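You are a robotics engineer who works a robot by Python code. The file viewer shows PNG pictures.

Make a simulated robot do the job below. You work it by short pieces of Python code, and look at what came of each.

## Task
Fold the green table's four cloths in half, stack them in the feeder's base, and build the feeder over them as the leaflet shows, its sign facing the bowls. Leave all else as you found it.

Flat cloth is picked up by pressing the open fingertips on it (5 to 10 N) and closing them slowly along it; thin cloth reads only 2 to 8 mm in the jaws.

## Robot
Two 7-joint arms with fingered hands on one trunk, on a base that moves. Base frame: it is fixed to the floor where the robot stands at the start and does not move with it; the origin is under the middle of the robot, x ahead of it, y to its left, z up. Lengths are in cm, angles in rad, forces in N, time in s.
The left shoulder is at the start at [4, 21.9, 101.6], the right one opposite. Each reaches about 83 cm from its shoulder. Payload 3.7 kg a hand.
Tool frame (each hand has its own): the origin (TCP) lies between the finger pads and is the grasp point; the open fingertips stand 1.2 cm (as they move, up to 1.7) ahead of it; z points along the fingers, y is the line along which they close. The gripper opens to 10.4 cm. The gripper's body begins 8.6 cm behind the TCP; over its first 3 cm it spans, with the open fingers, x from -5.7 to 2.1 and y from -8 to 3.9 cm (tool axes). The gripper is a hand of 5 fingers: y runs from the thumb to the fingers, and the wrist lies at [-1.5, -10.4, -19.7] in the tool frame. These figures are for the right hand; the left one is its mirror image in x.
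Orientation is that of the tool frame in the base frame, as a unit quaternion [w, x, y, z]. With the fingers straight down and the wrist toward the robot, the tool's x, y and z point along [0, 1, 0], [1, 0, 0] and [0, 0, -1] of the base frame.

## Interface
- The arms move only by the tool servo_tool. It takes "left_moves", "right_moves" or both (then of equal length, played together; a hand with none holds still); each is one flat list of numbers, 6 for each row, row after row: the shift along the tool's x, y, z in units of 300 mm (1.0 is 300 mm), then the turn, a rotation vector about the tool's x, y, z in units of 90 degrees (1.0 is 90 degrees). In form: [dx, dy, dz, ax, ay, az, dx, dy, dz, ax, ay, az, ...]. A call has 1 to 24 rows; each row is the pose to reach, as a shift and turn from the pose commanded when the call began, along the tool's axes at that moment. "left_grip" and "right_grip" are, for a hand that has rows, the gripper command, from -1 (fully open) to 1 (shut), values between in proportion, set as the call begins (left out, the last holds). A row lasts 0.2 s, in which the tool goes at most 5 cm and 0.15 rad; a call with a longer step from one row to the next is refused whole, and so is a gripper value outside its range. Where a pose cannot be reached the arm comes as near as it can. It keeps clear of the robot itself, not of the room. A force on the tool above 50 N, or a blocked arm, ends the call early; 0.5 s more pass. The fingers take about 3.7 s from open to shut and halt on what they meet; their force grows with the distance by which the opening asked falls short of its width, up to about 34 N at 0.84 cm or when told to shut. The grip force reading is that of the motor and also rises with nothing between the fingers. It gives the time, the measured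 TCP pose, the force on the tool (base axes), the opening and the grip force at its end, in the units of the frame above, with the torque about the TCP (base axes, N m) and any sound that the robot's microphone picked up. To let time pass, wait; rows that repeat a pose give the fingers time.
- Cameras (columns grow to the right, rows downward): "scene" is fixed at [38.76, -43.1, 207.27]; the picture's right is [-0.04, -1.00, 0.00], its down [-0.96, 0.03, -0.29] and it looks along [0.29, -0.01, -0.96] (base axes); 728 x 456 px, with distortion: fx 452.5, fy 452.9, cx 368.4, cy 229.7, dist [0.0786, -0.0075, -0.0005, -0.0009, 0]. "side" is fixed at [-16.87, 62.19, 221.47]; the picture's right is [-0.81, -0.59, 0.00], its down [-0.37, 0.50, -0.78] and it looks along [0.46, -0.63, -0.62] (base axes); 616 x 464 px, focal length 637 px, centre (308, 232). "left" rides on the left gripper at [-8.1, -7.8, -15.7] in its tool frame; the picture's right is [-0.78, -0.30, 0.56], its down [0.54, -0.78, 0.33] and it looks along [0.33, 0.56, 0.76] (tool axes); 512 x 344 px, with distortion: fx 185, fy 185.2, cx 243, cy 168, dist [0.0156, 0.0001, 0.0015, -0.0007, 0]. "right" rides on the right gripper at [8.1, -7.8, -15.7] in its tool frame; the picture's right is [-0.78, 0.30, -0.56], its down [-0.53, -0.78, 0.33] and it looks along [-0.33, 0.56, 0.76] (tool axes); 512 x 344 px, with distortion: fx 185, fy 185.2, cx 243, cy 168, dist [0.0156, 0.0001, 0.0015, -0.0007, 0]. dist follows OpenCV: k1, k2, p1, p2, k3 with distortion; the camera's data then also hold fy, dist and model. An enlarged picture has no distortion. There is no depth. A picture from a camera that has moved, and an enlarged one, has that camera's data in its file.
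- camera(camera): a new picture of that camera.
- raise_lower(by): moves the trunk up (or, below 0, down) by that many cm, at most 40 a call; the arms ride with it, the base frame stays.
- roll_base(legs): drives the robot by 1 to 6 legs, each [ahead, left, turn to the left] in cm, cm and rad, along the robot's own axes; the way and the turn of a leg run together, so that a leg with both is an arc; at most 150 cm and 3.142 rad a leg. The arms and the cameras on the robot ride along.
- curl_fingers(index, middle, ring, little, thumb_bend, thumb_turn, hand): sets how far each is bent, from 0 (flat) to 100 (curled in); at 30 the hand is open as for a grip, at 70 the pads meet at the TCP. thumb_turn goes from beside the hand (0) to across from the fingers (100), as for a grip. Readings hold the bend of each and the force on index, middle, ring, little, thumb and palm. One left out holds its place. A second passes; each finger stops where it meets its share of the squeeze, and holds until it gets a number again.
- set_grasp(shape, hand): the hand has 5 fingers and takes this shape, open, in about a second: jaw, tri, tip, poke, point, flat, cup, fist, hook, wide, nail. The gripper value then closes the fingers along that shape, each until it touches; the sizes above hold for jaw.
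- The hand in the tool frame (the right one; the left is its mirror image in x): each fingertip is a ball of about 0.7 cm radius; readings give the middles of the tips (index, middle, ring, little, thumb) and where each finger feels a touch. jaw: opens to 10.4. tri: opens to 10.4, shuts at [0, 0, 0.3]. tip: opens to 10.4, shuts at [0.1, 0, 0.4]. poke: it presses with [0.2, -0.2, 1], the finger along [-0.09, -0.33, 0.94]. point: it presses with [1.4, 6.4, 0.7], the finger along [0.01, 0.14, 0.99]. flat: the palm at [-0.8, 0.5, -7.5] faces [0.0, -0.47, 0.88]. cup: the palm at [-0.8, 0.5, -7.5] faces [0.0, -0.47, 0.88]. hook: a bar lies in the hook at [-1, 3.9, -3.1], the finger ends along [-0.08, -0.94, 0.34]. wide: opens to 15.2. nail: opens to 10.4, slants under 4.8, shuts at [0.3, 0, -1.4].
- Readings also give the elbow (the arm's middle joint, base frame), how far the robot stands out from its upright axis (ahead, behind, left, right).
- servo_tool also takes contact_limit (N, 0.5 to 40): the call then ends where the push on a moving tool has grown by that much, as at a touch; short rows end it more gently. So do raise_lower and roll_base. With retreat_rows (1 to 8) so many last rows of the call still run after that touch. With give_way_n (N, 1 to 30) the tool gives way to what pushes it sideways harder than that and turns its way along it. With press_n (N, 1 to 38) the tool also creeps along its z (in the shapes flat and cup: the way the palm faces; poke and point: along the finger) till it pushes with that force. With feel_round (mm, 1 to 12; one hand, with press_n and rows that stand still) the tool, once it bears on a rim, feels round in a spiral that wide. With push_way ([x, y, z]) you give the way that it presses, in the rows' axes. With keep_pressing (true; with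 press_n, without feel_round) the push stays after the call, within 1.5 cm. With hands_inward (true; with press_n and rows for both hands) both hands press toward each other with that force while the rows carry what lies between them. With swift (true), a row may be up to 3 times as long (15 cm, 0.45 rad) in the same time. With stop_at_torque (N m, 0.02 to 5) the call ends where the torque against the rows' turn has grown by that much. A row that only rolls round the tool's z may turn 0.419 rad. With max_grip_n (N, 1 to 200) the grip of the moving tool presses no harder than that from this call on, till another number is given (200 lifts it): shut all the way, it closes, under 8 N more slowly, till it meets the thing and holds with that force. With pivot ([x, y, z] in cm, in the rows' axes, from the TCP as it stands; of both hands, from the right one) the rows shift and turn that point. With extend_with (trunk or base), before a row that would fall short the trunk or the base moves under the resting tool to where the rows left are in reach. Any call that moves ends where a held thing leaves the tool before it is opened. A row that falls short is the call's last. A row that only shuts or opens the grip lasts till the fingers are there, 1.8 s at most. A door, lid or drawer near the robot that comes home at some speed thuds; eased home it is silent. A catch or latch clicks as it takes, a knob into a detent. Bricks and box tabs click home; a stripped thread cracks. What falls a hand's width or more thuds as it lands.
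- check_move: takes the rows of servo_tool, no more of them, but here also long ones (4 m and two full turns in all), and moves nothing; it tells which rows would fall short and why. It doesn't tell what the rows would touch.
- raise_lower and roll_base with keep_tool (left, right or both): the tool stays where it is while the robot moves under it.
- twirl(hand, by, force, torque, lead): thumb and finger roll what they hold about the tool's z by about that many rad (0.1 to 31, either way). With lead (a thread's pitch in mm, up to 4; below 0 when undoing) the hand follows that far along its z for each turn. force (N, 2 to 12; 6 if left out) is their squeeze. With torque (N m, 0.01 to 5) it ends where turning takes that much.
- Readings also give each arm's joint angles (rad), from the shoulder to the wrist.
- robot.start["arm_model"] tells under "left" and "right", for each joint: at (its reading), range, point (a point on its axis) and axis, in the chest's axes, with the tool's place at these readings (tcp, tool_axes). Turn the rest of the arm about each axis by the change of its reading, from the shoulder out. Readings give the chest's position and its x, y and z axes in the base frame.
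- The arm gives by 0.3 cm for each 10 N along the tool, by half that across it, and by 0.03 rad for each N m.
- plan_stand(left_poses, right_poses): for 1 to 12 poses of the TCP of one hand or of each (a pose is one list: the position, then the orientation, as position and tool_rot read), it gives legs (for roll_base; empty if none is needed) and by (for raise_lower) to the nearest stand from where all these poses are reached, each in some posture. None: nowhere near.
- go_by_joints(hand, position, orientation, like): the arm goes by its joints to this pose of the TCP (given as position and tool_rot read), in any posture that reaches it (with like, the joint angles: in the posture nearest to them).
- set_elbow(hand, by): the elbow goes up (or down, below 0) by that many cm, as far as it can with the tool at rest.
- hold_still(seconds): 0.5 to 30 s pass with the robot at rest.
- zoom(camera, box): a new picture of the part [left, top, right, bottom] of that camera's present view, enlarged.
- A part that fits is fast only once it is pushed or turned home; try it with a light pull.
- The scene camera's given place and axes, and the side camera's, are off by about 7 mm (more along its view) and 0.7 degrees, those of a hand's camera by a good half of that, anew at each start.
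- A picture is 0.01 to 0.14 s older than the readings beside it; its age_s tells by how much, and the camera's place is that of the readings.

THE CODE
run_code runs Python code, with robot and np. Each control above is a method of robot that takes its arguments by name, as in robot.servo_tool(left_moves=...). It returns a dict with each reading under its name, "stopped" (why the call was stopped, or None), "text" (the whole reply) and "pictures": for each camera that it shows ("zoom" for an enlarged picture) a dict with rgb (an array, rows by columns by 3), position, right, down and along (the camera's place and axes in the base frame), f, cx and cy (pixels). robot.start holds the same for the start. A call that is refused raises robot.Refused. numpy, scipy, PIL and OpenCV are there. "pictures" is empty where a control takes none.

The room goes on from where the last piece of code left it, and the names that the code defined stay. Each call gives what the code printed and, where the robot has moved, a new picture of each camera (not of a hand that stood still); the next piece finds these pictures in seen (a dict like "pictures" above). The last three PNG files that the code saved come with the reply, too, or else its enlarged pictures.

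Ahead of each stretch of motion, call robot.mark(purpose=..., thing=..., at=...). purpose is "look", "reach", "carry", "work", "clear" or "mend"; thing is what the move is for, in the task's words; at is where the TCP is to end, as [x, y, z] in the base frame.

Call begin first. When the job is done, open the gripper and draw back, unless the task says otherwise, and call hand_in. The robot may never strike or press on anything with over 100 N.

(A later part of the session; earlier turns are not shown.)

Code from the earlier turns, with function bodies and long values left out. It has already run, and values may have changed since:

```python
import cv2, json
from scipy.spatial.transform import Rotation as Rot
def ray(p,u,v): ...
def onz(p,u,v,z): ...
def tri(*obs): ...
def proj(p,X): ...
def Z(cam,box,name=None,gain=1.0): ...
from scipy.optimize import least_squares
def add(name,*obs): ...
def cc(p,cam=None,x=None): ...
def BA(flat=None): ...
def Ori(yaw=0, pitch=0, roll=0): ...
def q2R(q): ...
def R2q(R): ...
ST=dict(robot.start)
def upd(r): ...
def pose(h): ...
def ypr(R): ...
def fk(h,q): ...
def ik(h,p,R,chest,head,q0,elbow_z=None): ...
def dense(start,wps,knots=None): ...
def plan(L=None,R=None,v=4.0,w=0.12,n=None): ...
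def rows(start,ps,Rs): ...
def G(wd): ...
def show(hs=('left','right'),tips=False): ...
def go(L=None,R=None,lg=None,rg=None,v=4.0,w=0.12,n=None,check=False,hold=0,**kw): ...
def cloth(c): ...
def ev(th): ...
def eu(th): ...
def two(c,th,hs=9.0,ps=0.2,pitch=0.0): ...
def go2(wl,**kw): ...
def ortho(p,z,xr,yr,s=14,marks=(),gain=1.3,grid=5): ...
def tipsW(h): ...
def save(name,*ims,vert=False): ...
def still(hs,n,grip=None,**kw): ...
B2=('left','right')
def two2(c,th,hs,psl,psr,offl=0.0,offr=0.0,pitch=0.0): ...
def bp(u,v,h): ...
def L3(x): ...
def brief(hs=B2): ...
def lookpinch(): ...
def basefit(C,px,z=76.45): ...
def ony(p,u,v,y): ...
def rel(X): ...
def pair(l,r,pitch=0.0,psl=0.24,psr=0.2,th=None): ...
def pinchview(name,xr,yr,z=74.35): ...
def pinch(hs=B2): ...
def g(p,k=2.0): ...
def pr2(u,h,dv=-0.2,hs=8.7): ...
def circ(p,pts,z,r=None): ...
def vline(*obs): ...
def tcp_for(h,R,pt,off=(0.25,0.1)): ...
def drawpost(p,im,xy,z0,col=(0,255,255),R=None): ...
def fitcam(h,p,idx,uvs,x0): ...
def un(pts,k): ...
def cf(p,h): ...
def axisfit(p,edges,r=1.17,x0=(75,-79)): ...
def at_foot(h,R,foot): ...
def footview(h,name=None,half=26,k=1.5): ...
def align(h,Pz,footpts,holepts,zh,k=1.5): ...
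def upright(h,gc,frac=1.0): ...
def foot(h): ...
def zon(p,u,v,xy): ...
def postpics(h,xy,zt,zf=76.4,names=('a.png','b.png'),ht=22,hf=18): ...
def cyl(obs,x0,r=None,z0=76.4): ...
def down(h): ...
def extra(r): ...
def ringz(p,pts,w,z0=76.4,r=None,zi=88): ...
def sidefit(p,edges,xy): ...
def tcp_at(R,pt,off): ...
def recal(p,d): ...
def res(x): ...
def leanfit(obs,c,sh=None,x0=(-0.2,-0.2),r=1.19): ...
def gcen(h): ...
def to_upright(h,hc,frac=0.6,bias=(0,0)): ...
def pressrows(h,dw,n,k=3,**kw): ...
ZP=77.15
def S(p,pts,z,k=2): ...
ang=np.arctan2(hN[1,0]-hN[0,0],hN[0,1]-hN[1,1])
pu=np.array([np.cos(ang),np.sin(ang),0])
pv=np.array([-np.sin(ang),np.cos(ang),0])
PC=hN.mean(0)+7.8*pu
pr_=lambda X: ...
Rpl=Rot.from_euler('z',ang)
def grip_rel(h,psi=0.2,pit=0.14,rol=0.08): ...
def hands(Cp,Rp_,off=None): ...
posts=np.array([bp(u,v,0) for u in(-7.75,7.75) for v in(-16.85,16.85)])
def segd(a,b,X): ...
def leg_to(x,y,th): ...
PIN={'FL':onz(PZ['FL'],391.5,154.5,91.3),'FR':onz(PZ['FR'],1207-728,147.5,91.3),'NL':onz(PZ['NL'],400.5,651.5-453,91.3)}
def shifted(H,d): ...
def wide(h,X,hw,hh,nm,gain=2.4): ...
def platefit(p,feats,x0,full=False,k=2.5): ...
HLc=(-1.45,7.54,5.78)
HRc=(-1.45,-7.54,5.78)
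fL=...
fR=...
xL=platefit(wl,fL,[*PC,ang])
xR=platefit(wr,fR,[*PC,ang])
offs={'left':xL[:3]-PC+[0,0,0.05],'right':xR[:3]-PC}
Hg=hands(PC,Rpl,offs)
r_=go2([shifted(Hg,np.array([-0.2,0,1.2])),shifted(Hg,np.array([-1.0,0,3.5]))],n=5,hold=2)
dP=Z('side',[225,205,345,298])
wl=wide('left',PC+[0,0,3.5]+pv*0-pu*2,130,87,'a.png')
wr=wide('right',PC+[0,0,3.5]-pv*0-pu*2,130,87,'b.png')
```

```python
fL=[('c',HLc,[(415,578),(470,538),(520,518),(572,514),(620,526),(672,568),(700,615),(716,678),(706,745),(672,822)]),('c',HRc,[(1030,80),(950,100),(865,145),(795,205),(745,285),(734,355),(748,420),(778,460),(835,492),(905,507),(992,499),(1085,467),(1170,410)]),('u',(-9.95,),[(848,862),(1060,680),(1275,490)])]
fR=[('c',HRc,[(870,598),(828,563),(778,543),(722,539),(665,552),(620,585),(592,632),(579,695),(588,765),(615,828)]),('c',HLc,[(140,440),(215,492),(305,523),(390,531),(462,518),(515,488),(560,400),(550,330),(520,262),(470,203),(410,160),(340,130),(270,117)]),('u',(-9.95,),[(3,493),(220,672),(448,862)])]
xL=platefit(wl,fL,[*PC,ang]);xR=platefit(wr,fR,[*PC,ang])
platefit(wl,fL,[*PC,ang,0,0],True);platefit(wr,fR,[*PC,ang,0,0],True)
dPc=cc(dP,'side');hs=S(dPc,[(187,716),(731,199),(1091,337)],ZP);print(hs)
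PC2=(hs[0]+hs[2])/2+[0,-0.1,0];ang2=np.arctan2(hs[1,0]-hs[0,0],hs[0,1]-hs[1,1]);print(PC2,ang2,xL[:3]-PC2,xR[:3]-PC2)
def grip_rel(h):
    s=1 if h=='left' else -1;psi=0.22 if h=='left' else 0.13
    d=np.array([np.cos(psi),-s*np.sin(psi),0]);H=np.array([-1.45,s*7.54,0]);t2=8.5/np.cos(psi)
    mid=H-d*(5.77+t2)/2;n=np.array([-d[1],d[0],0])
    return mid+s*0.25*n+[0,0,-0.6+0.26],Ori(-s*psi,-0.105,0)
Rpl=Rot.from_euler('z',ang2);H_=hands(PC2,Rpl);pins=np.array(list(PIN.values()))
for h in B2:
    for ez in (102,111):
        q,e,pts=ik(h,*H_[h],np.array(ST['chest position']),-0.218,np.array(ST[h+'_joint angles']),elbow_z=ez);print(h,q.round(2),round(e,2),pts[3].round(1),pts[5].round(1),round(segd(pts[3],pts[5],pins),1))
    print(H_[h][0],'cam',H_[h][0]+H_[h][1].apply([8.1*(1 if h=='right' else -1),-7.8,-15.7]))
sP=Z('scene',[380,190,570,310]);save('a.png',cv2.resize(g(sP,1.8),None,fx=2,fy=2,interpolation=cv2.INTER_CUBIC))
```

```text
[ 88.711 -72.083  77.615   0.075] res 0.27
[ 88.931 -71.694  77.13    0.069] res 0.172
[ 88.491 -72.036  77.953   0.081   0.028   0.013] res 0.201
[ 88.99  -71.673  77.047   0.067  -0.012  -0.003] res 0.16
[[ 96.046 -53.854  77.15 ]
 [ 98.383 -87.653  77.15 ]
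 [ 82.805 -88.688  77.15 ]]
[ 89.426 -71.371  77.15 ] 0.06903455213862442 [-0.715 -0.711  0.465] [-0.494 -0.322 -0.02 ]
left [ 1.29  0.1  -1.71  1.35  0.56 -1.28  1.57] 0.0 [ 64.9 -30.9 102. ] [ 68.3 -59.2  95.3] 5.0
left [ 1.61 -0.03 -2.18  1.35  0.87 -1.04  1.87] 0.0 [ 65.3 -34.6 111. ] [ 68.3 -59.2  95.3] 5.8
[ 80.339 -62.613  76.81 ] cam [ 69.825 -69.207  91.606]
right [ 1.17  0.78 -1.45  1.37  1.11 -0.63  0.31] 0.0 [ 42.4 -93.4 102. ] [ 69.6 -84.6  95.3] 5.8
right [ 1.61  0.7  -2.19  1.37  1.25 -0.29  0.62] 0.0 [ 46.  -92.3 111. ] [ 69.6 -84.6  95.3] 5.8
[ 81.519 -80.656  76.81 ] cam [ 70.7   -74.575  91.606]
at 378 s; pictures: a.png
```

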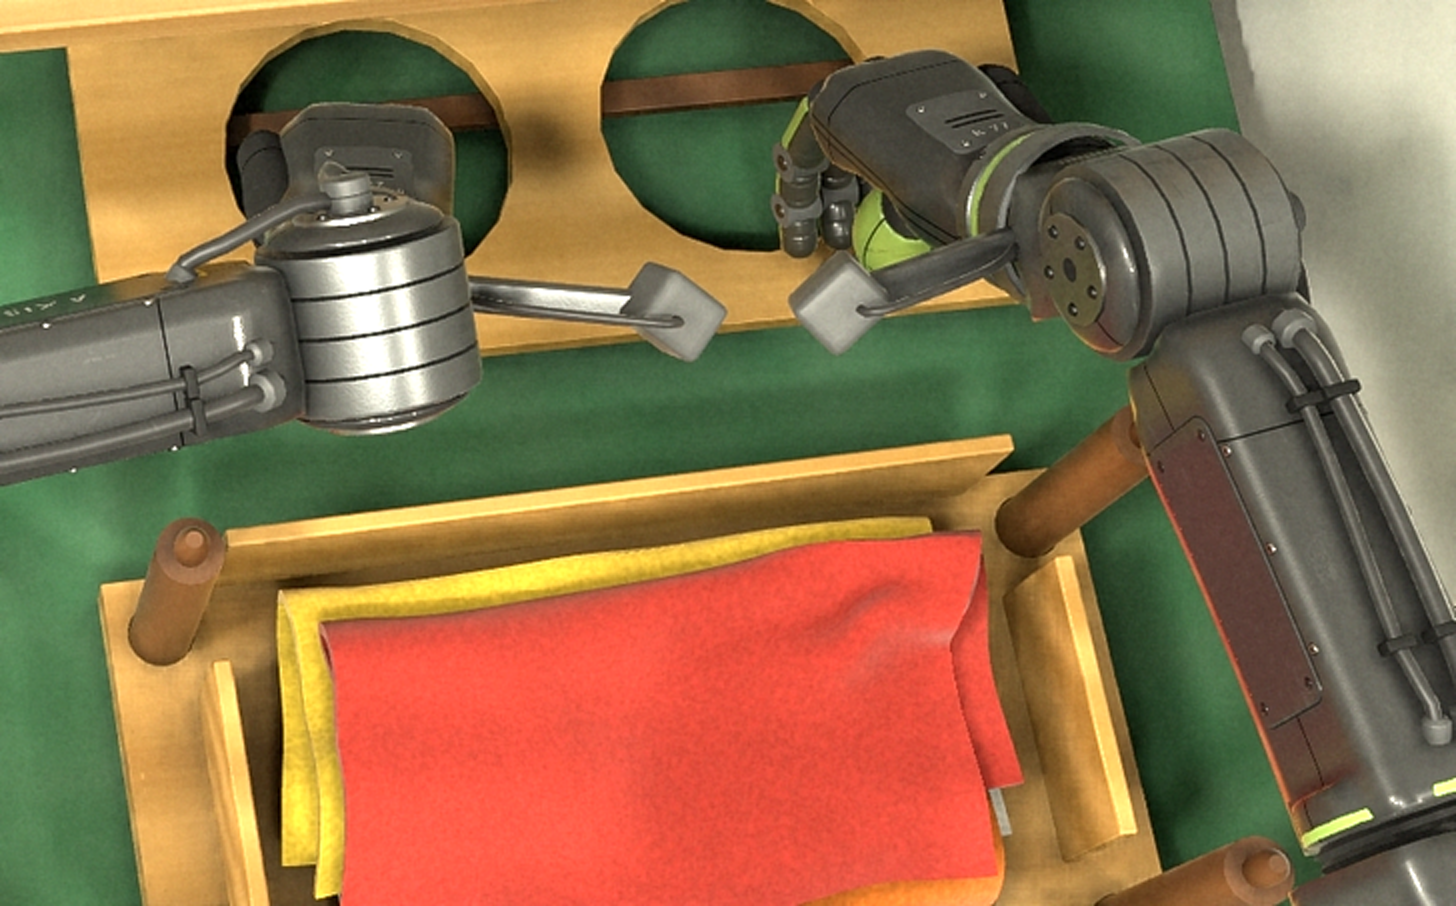

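```python
def plate_lines():
    t=np.radians(np.arange(0,361,18));L=[]
    for z in (0,-1.2):
        for s in (1,-1):
            L.append(np.stack([-1.45+5.81*np.cos(t),s*7.54+5.81*np.sin(t),np.full(len(t),z)],1))
        L.append(np.array([[-9.95,-18.9,z],[-9.95,18.9,z],[9.95,18.9,z],[9.95,-18.9,z],[-9.95,-18.9,z]]))
    for su in (1,-1):
        for sv in (1,-1):L.append(np.stack([su*7.8+0.74*np.cos(t),sv*16.9+0.74*np.sin(t),0*t],1))
    for a_,b_,c_ in ((6.38,9.0,13.63),(6.94,8.48,13.12)):L.append(np.array([[a_,-c_,1.2],[a_,c_,1.2],[b_,c_,1.2],[b_,-c_,1.2],[a_,-c_,1.2]]))
    return L
def overlay(p,x,k=2.5,gain=2.4,col=(0,0,255)):
    im=np.ascontiguousarray(cv2.resize(g(p,gain),None,fx=k,fy=k,interpolation=cv2.INTER_CUBIC));R=Rot.from_euler('ZYX',list(x[3:])+[0]*(6-len(x)))
    for l in plate_lines():
        l=np.vstack([np.linspace(a_,b_,12) for a_,b_ in zip(l[:-1],l[1:])]);X=x[:3]+R.apply(l);ok=(X-p['position'])@p['along']>2
        uv=(proj(p,X[ok])+0.5)*k-0.5;cv2.polylines(im,[np.round(uv*8).astype(np.int32)],False,col,1,cv2.LINE_AA,3)
    return im
save('a.png',overlay(wl,xL));save('b.png',overlay(wr,xR))
```

```text
at 378 s; pictures: a.png, b.png
```

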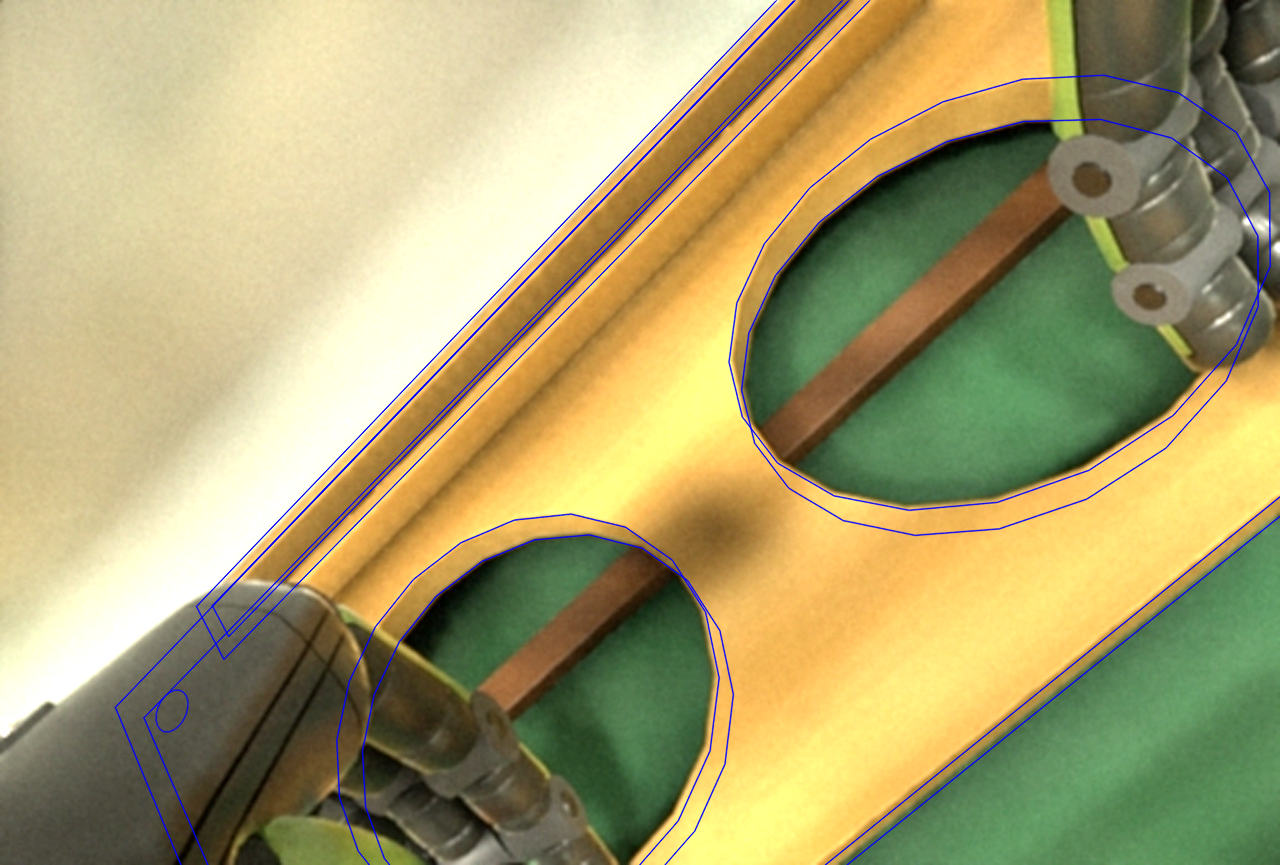

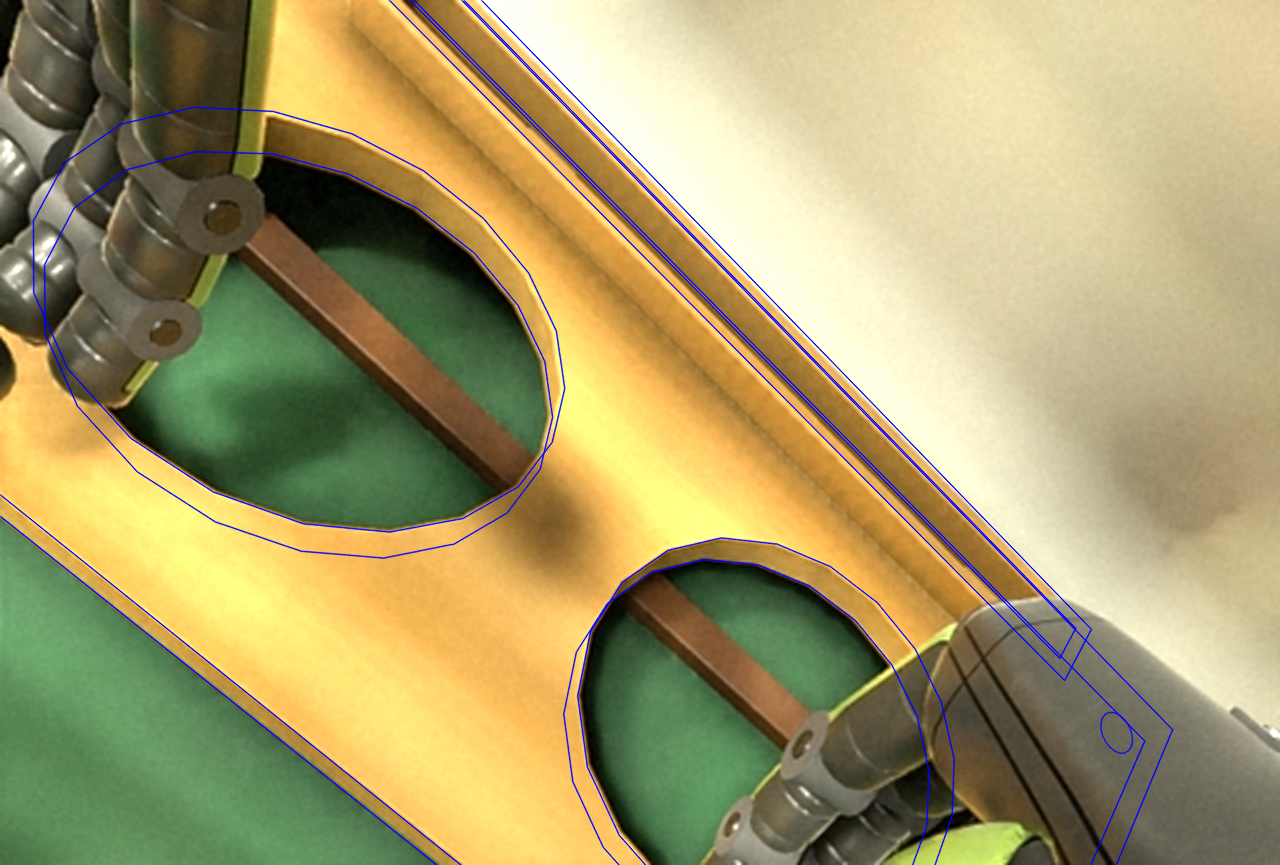

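```python
robot.mark(purpose='mend',thing='top plate (new grip)',at=[81.0,-81.0,76.7])
r_=upd(robot.set_elbow(hand='left',by=6.5));print(ST['left_elbow'])
offs={'left':np.array([-0.65,-0.68,0.3]),'right':np.array([-0.45,-0.3,-0.1])}
Hg=hands(PC2,Rpl,offs)
up=np.array([-0.3,0,2.0])
go2([shifted(Hg,up)],n=5,hold=1);show()
ZT={}
for h in B2:
    p,R=Hg[h];r_=go(**{h[0].upper():[(p+[-0.3,0,0.7],R)]},n=9,contact_limit=1.5)
    still((h,),2);T=tipsW(h);ZT[h]=T[[0,1,4],2].min()-0.62;print(h,bool(r_['stopped']),pose(h)[0],ST[h+'_wrist_force'],ST[h+'_finger forces'],T[:,2],ZT[h])
```

```text
[65.41, -32.69, 109.11]
t 381.0 stopped None robot [25.89, -45.34, -0.218] chest [26.16, -46.09, 110.91]
left [ 79.42 -63.25  79.09] ypr [-0.148 -0.108 -0.006] F [-0.5, 0.3, 0.0] T [-0.04, -0.06, 0.0] w 0.0 gf 2.9 elbow [65.41, -32.69, 109.4]
   q [1.548, 0.038, -1.984, 1.408, 0.791, -1.178, 1.777] ff [0.1, 0.1, 0.0, 0.0, 0.0, 0.0]
right [ 80.71 -80.97  78.71] ypr [ 0.196 -0.107 -0.001] F [-0.3, 0.1, 0.0] T [-0.01, -0.03, -0.04] w 0.02 gf 3.4 elbow [40.8, -93.72, 100.6]
   q [1.084, 0.808, -1.255, 1.447, 1.058, -0.747, 0.276] ff [0.1, 0.1, 0.0, 0.1, 0.0, 0.1]
STOPPED stopped in row 7 (left hand): the force on the tool changed by as much as was asked; the commanded pose now lies on the row's line, as far along as the tool got
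left True [ 79.37 -63.26  78.45] [-0.7, 0.6, 0.9] [0.0, 0.1, 0.1, 0.0, 0.1, 0.0] [78.071 78.12  78.536 79.719 78.183] 77.45065736697121
STOPPED stopped in row 7 (right hand): the force on the tool changed by as much as was asked; the commanded pose now lies on the row's line, as far along as the tool got
right True [ 80.75 -80.97  78.08] [-0.2, 0.0, 1.4] [0.0, 0.0, 0.0, 0.1, 0.0, 0.0] [77.647 77.744 78.048 79.378 78.586] 77.0268788950985
at 386 s; pictures: scene, right, left, side
```

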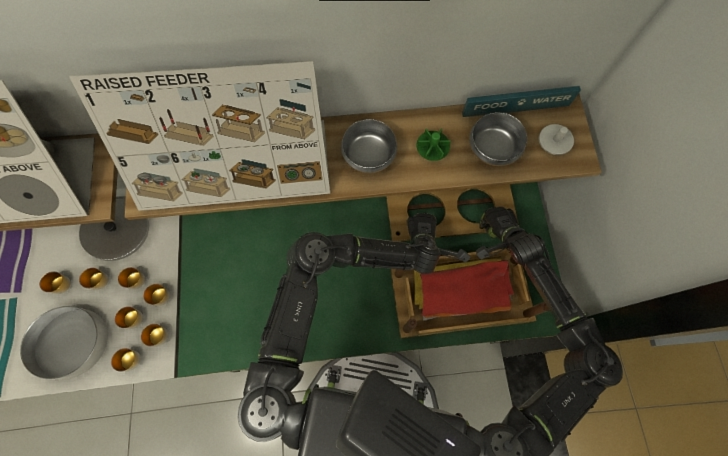

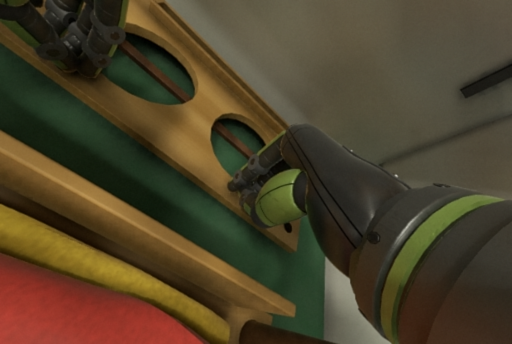

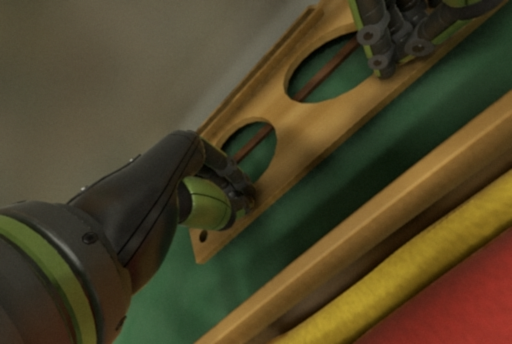

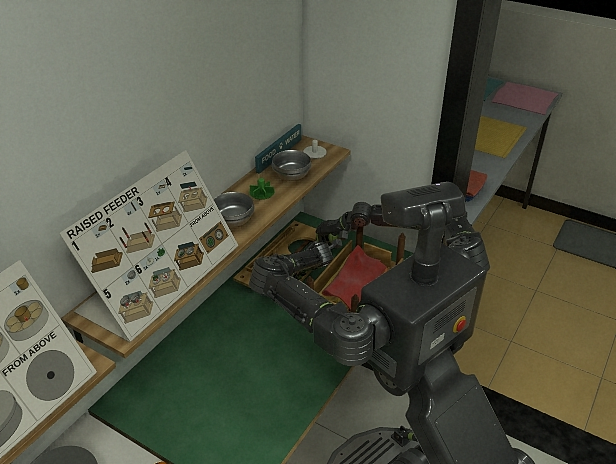

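```python
offs={'left':np.array([-0.65,-0.68,77.45-77.15]),'right':np.array([-0.45,-0.3,77.03-77.15])}
Hg=hands(PC2,Rpl,offs)
go2([shifted(Hg,np.array([0,0,2.3]))],n=2)
for h in B2: upd(robot.set_grasp(shape='tri',hand=h))
show(tips=True)
r_=go2([shifted(Hg,np.zeros(3))],n=6,lg=G(5.5),rg=G(5.5),hold=1,contact_limit=2.5);show()
if not r_['stopped']:
    still(B2,3,grip=G(3.6),max_grip_n=12)
    still(B2,5,grip=1.0,max_grip_n=34);show(tips=True)
    for h in B2:print(h,tipsW(h)[:,2]-(PC[2]+offs[h][2]-0.6))
wl=wide('left',pose('right')[0],60,40,'a.png');wr=wide('right',pose('left')[0],60,40,'b.png')
dP=Z('side',[290,215,380,285]);save('c.png',cv2.resize(g(dP,2.2),None,fx=2,fy=2,interpolation=cv2.INTER_CUBIC))
```

```text
t 389.1 stopped None robot [25.89, -45.34, -0.218] chest [26.16, -46.09, 110.91]
left [ 79.67 -63.33  79.35] ypr [-0.15  -0.108  0.002] F [-0.6, 0.1, 0.0] T [-0.01, -0.08, 0.01] w 10.35 gf 0.0 elbow [65.4, -32.8, 109.41]
   q [1.546, 0.037, -1.974, 1.396, 0.798, -1.182, 1.756] ff [0.0, 0.1, 0.1, 0.0, 0.0, 0.1]
   tips [[-0.87, 5.81, 0.32], [0.89, 5.93, 0.41], [2.45, -0.61, -5.49], [3.64, -0.75, -6.12], [-0.09, -5.92, 0.22]]
right [ 81.05 -81.02  78.89] ypr [ 0.206 -0.105  0.001] F [-0.3, 0.0, -0.2] T [0.01, -0.07, -0.03] w 9.3 gf 0.0 elbow [41.08, -93.6, 100.7]
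   q [1.091, 0.799, -1.251, 1.426, 1.082, -0.75, 0.244] ff [0.1, 0.1, 0.0, 0.0, 0.1, 0.0]
   tips [[1.23, 5.39, 0.41], [-0.85, 5.74, 0.48], [-2.47, -0.81, -5.28], [-3.55, -0.86, -5.93], [-0.42, -5.72, 0.0]]
t 391.5 stopped None robot [25.89, -45.34, -0.218] chest [26.16, -46.08, 110.91]
left [ 79.66 -63.27  77.13] ypr [-0.15  -0.106  0.001] F [-0.6, 0.1, 0.0] T [-0.01, -0.09, 0.01] w 5.41 gf 0.1 elbow [65.22, -33.1, 107.89]
   q [1.499, 0.028, -1.99, 1.365, 0.757, -1.162, 1.77] ff [0.1, 0.1, 0.1, 0.0, 0.0, 0.0]
right [ 81.08 -80.9   76.74] ypr [ 0.196 -0.104  0.003] F [-0.4, 0.2, 0.4] T [-0.03, -0.03, -0.04] w 5.34 gf 0.1 elbow [41.2, -93.09, 99.71]
   q [1.054, 0.778, -1.255, 1.395, 1.052, -0.712, 0.251] ff [0.0, 0.0, 0.0, 0.0, 0.1, 0.0]
t 395.3 stopped None robot [25.89, -45.34, -0.218] chest [26.19, -46.1, 110.91]
left [ 79.59 -63.35  77.12] ypr [-0.152 -0.099 -0.001] F [-0.7, -2.4, 0.3] T [0.02, 0.02, -0.06] w 2.27 gf 33.6 elbow [65.22, -33.02, 107.9]
   q [1.499, 0.028, -1.986, 1.363, 0.763, -1.157, 1.763] ff [16.6, 16.8, 0.1, 0.1, 31.0, 0.0]
   tips [[-0.68, 1.87, 0.4], [1.01, 2.05, 0.31], [2.53, -0.66, -6.36], [3.61, -0.66, -6.99], [0.03, -2.0, 0.32]]
right [ 81.06 -80.86  76.71] ypr [ 0.197 -0.103  0.001] F [-0.4, 2.3, 0.0] T [-0.03, 0.02, 0.01] w 2.16 gf 34.3 elbow [41.2, -93.09, 99.71]
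   q [1.054, 0.778, -1.255, 1.396, 1.052, -0.714, 0.251] ff [14.3, 16.5, 0.0, 0.0, 30.8, 0.0]
   tips [[0.75, 1.96, 0.43], [-0.81, 2.0, 0.46], [-2.36, -0.59, -6.54], [-3.54, -0.62, -7.04], [0.02, -1.76, 0.25]]
left [ 0.058  0.164  6.531  7.157 -0.247]
right [ 0.054  0.026  6.722  7.215 -0.149]
at 395 s; pictures: scene, right, left, side, a.png, b.png, c.png
```

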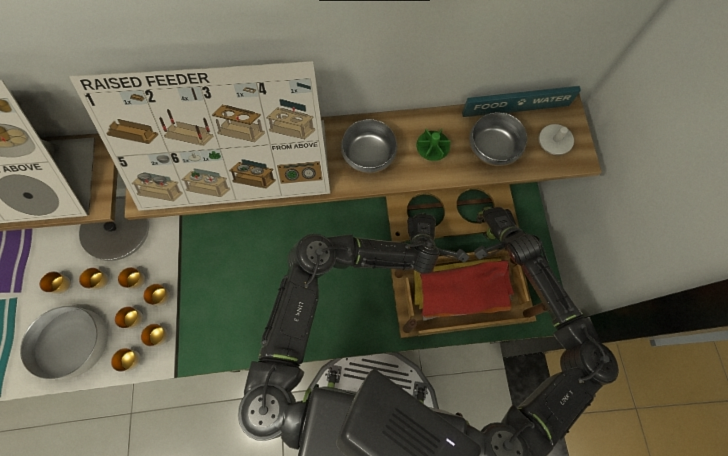

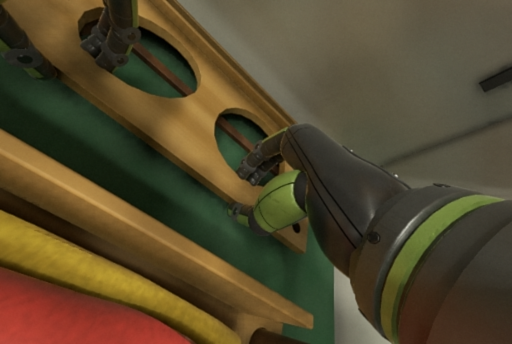

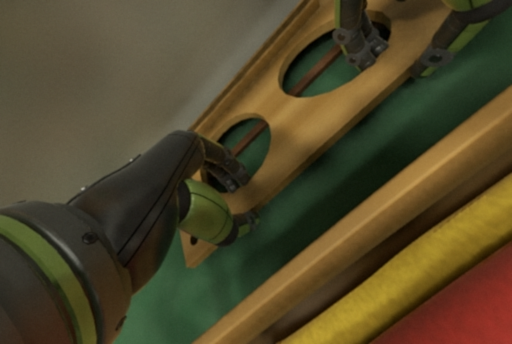

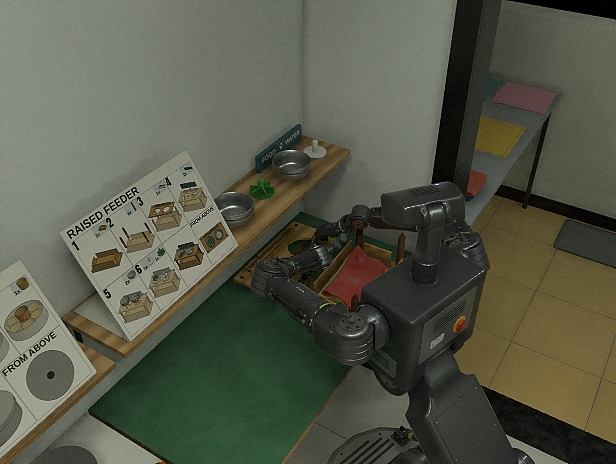

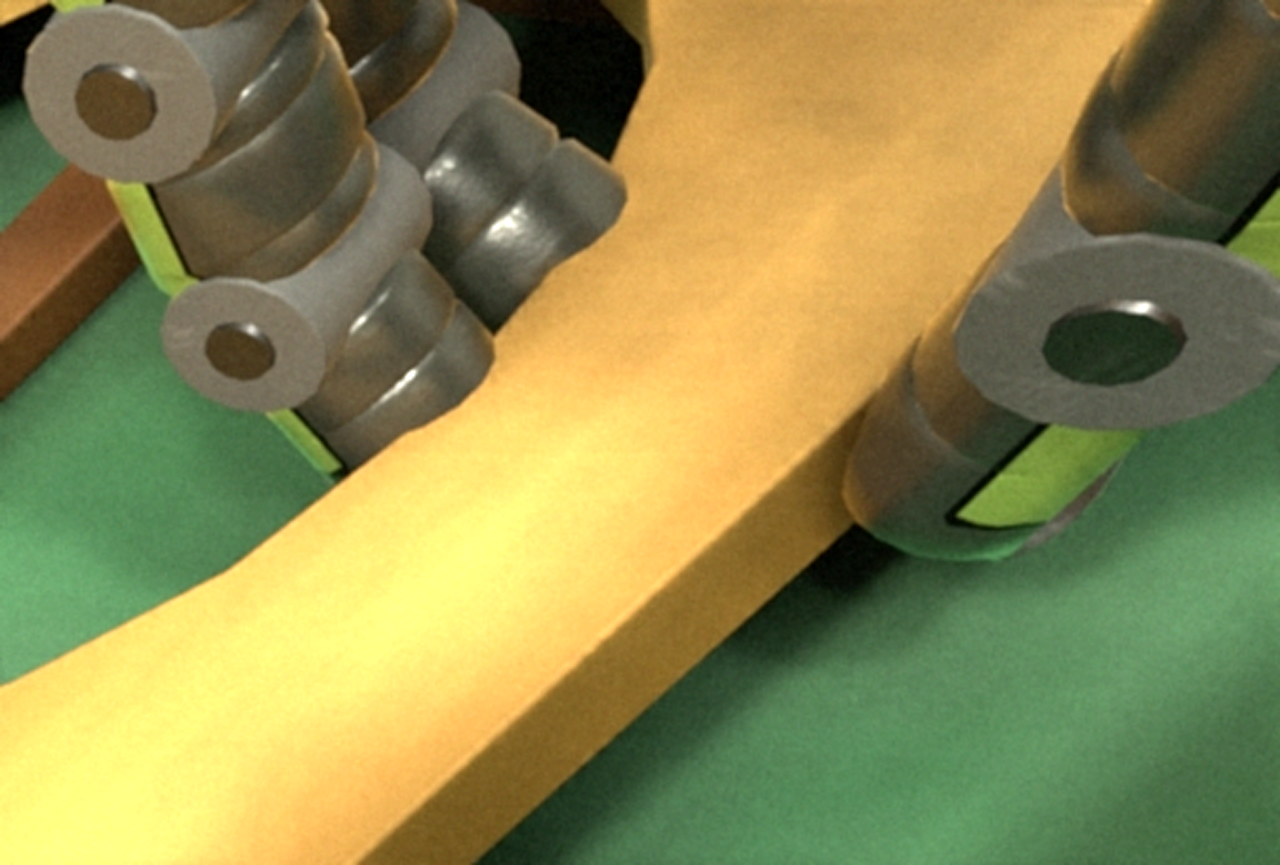

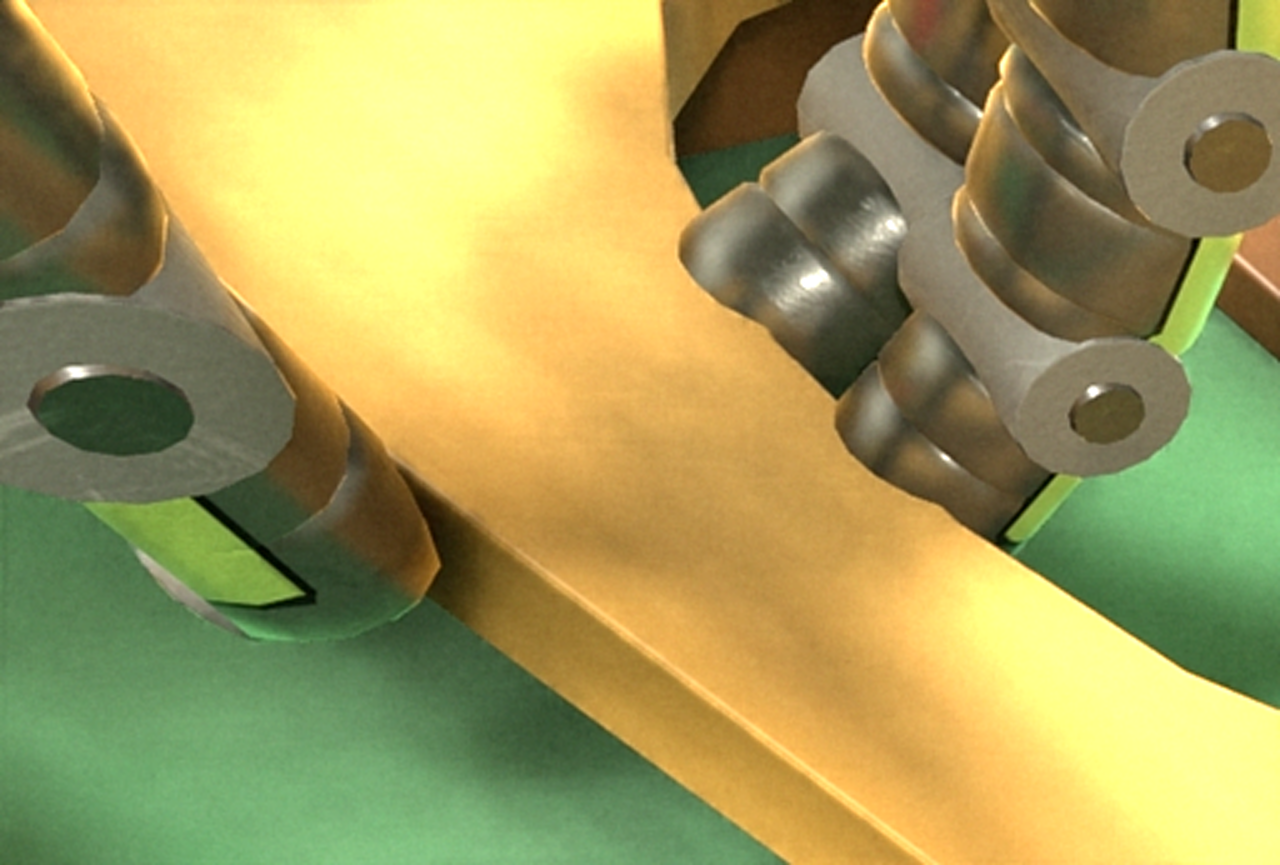

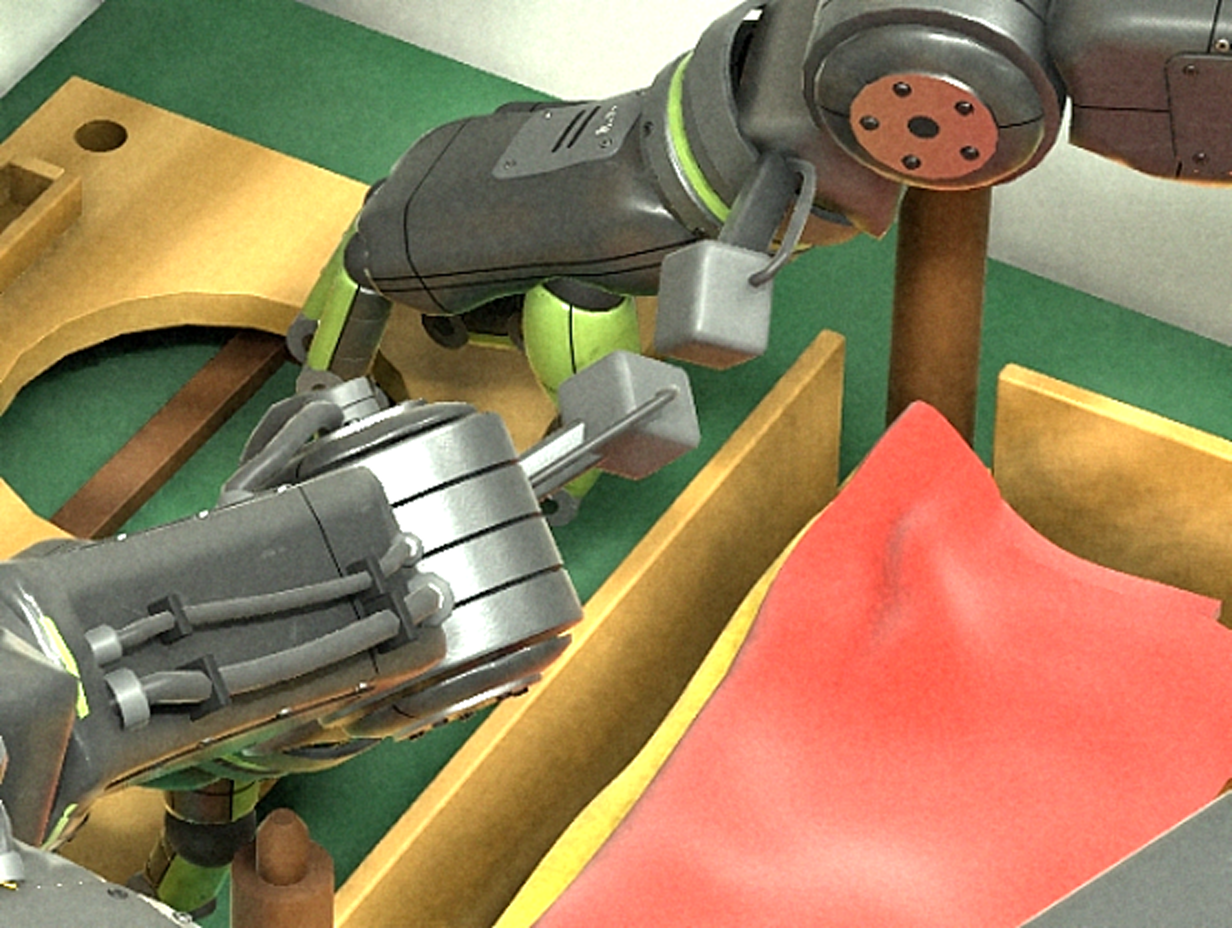

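```python
robot.mark(purpose='carry',thing='top plate',at=[56.3,-81.5,91.5])
r_=go2([shifted(Hg,np.array([0,0,1.0])),shifted(Hg,np.array([-0.2,0,2.5]))],n=7,hold=3);show(tips=True)
wl=wide('left',PC2+[0,0,2.5]-pu*2,130,87,'a.png');wr=wide('right',PC2+[0,0,2.5]-pu*2,130,87,'b.png')
save('a.png',overlay(wl,np.array([*(PC2+offs['left']+[-0.2,0,2.5]),ang2])));save('b.png',overlay(wr,np.array([*(PC2+offs['right']+[-0.2,0,2.5]),ang2])))
dP=Z('side',[225,205,345,298]);dPc=cc(dP,'side');save('c.png',overlay(dPc,np.array([*(PC2+[-0.2,0,2.5]),ang2]),2,2.2))
```

```text
t 397.5 stopped None robot [25.89, -45.34, -0.218] chest [26.2, -46.1, 110.95]
left [ 79.53 -63.3   79.56] ypr [-0.153 -0.094 -0.001] F [-0.4, -2.4, -2.2] T [0.01, 0.18, 0.0] w 2.22 gf 34.2 elbow [65.4, -32.6, 109.6]
   q [1.552, 0.044, -1.969, 1.405, 0.812, -1.18, 1.747] ff [16.8, 16.0, 0.1, 0.0, 31.6, 0.1]
   tips [[-0.71, 2.04, 0.39], [0.85, 1.96, 0.43], [2.51, -0.32, -6.63], [3.7, -0.64, -7.1], [0.03, -2.0, 0.32]]
right [ 80.86 -80.88  79.11] ypr [ 0.197 -0.097  0.002] F [-0.4, 2.6, -2.4] T [-0.03, 0.15, -0.04] w 2.14 gf 33.6 elbow [40.99, -93.6, 100.7]
   q [1.087, 0.801, -1.241, 1.442, 1.068, -0.771, 0.264] ff [15.0, 17.4, 0.1, 0.0, 32.2, 0.1]
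   tips [[0.75, 1.96, 0.43], [-0.76, 2.09, 0.39], [-2.51, -0.38, -6.59], [-3.68, -0.6, -7.17], [0.02, -1.76, 0.25]]
at 398 s; pictures: scene, right, left, side, a.png, b.png, c.png
```

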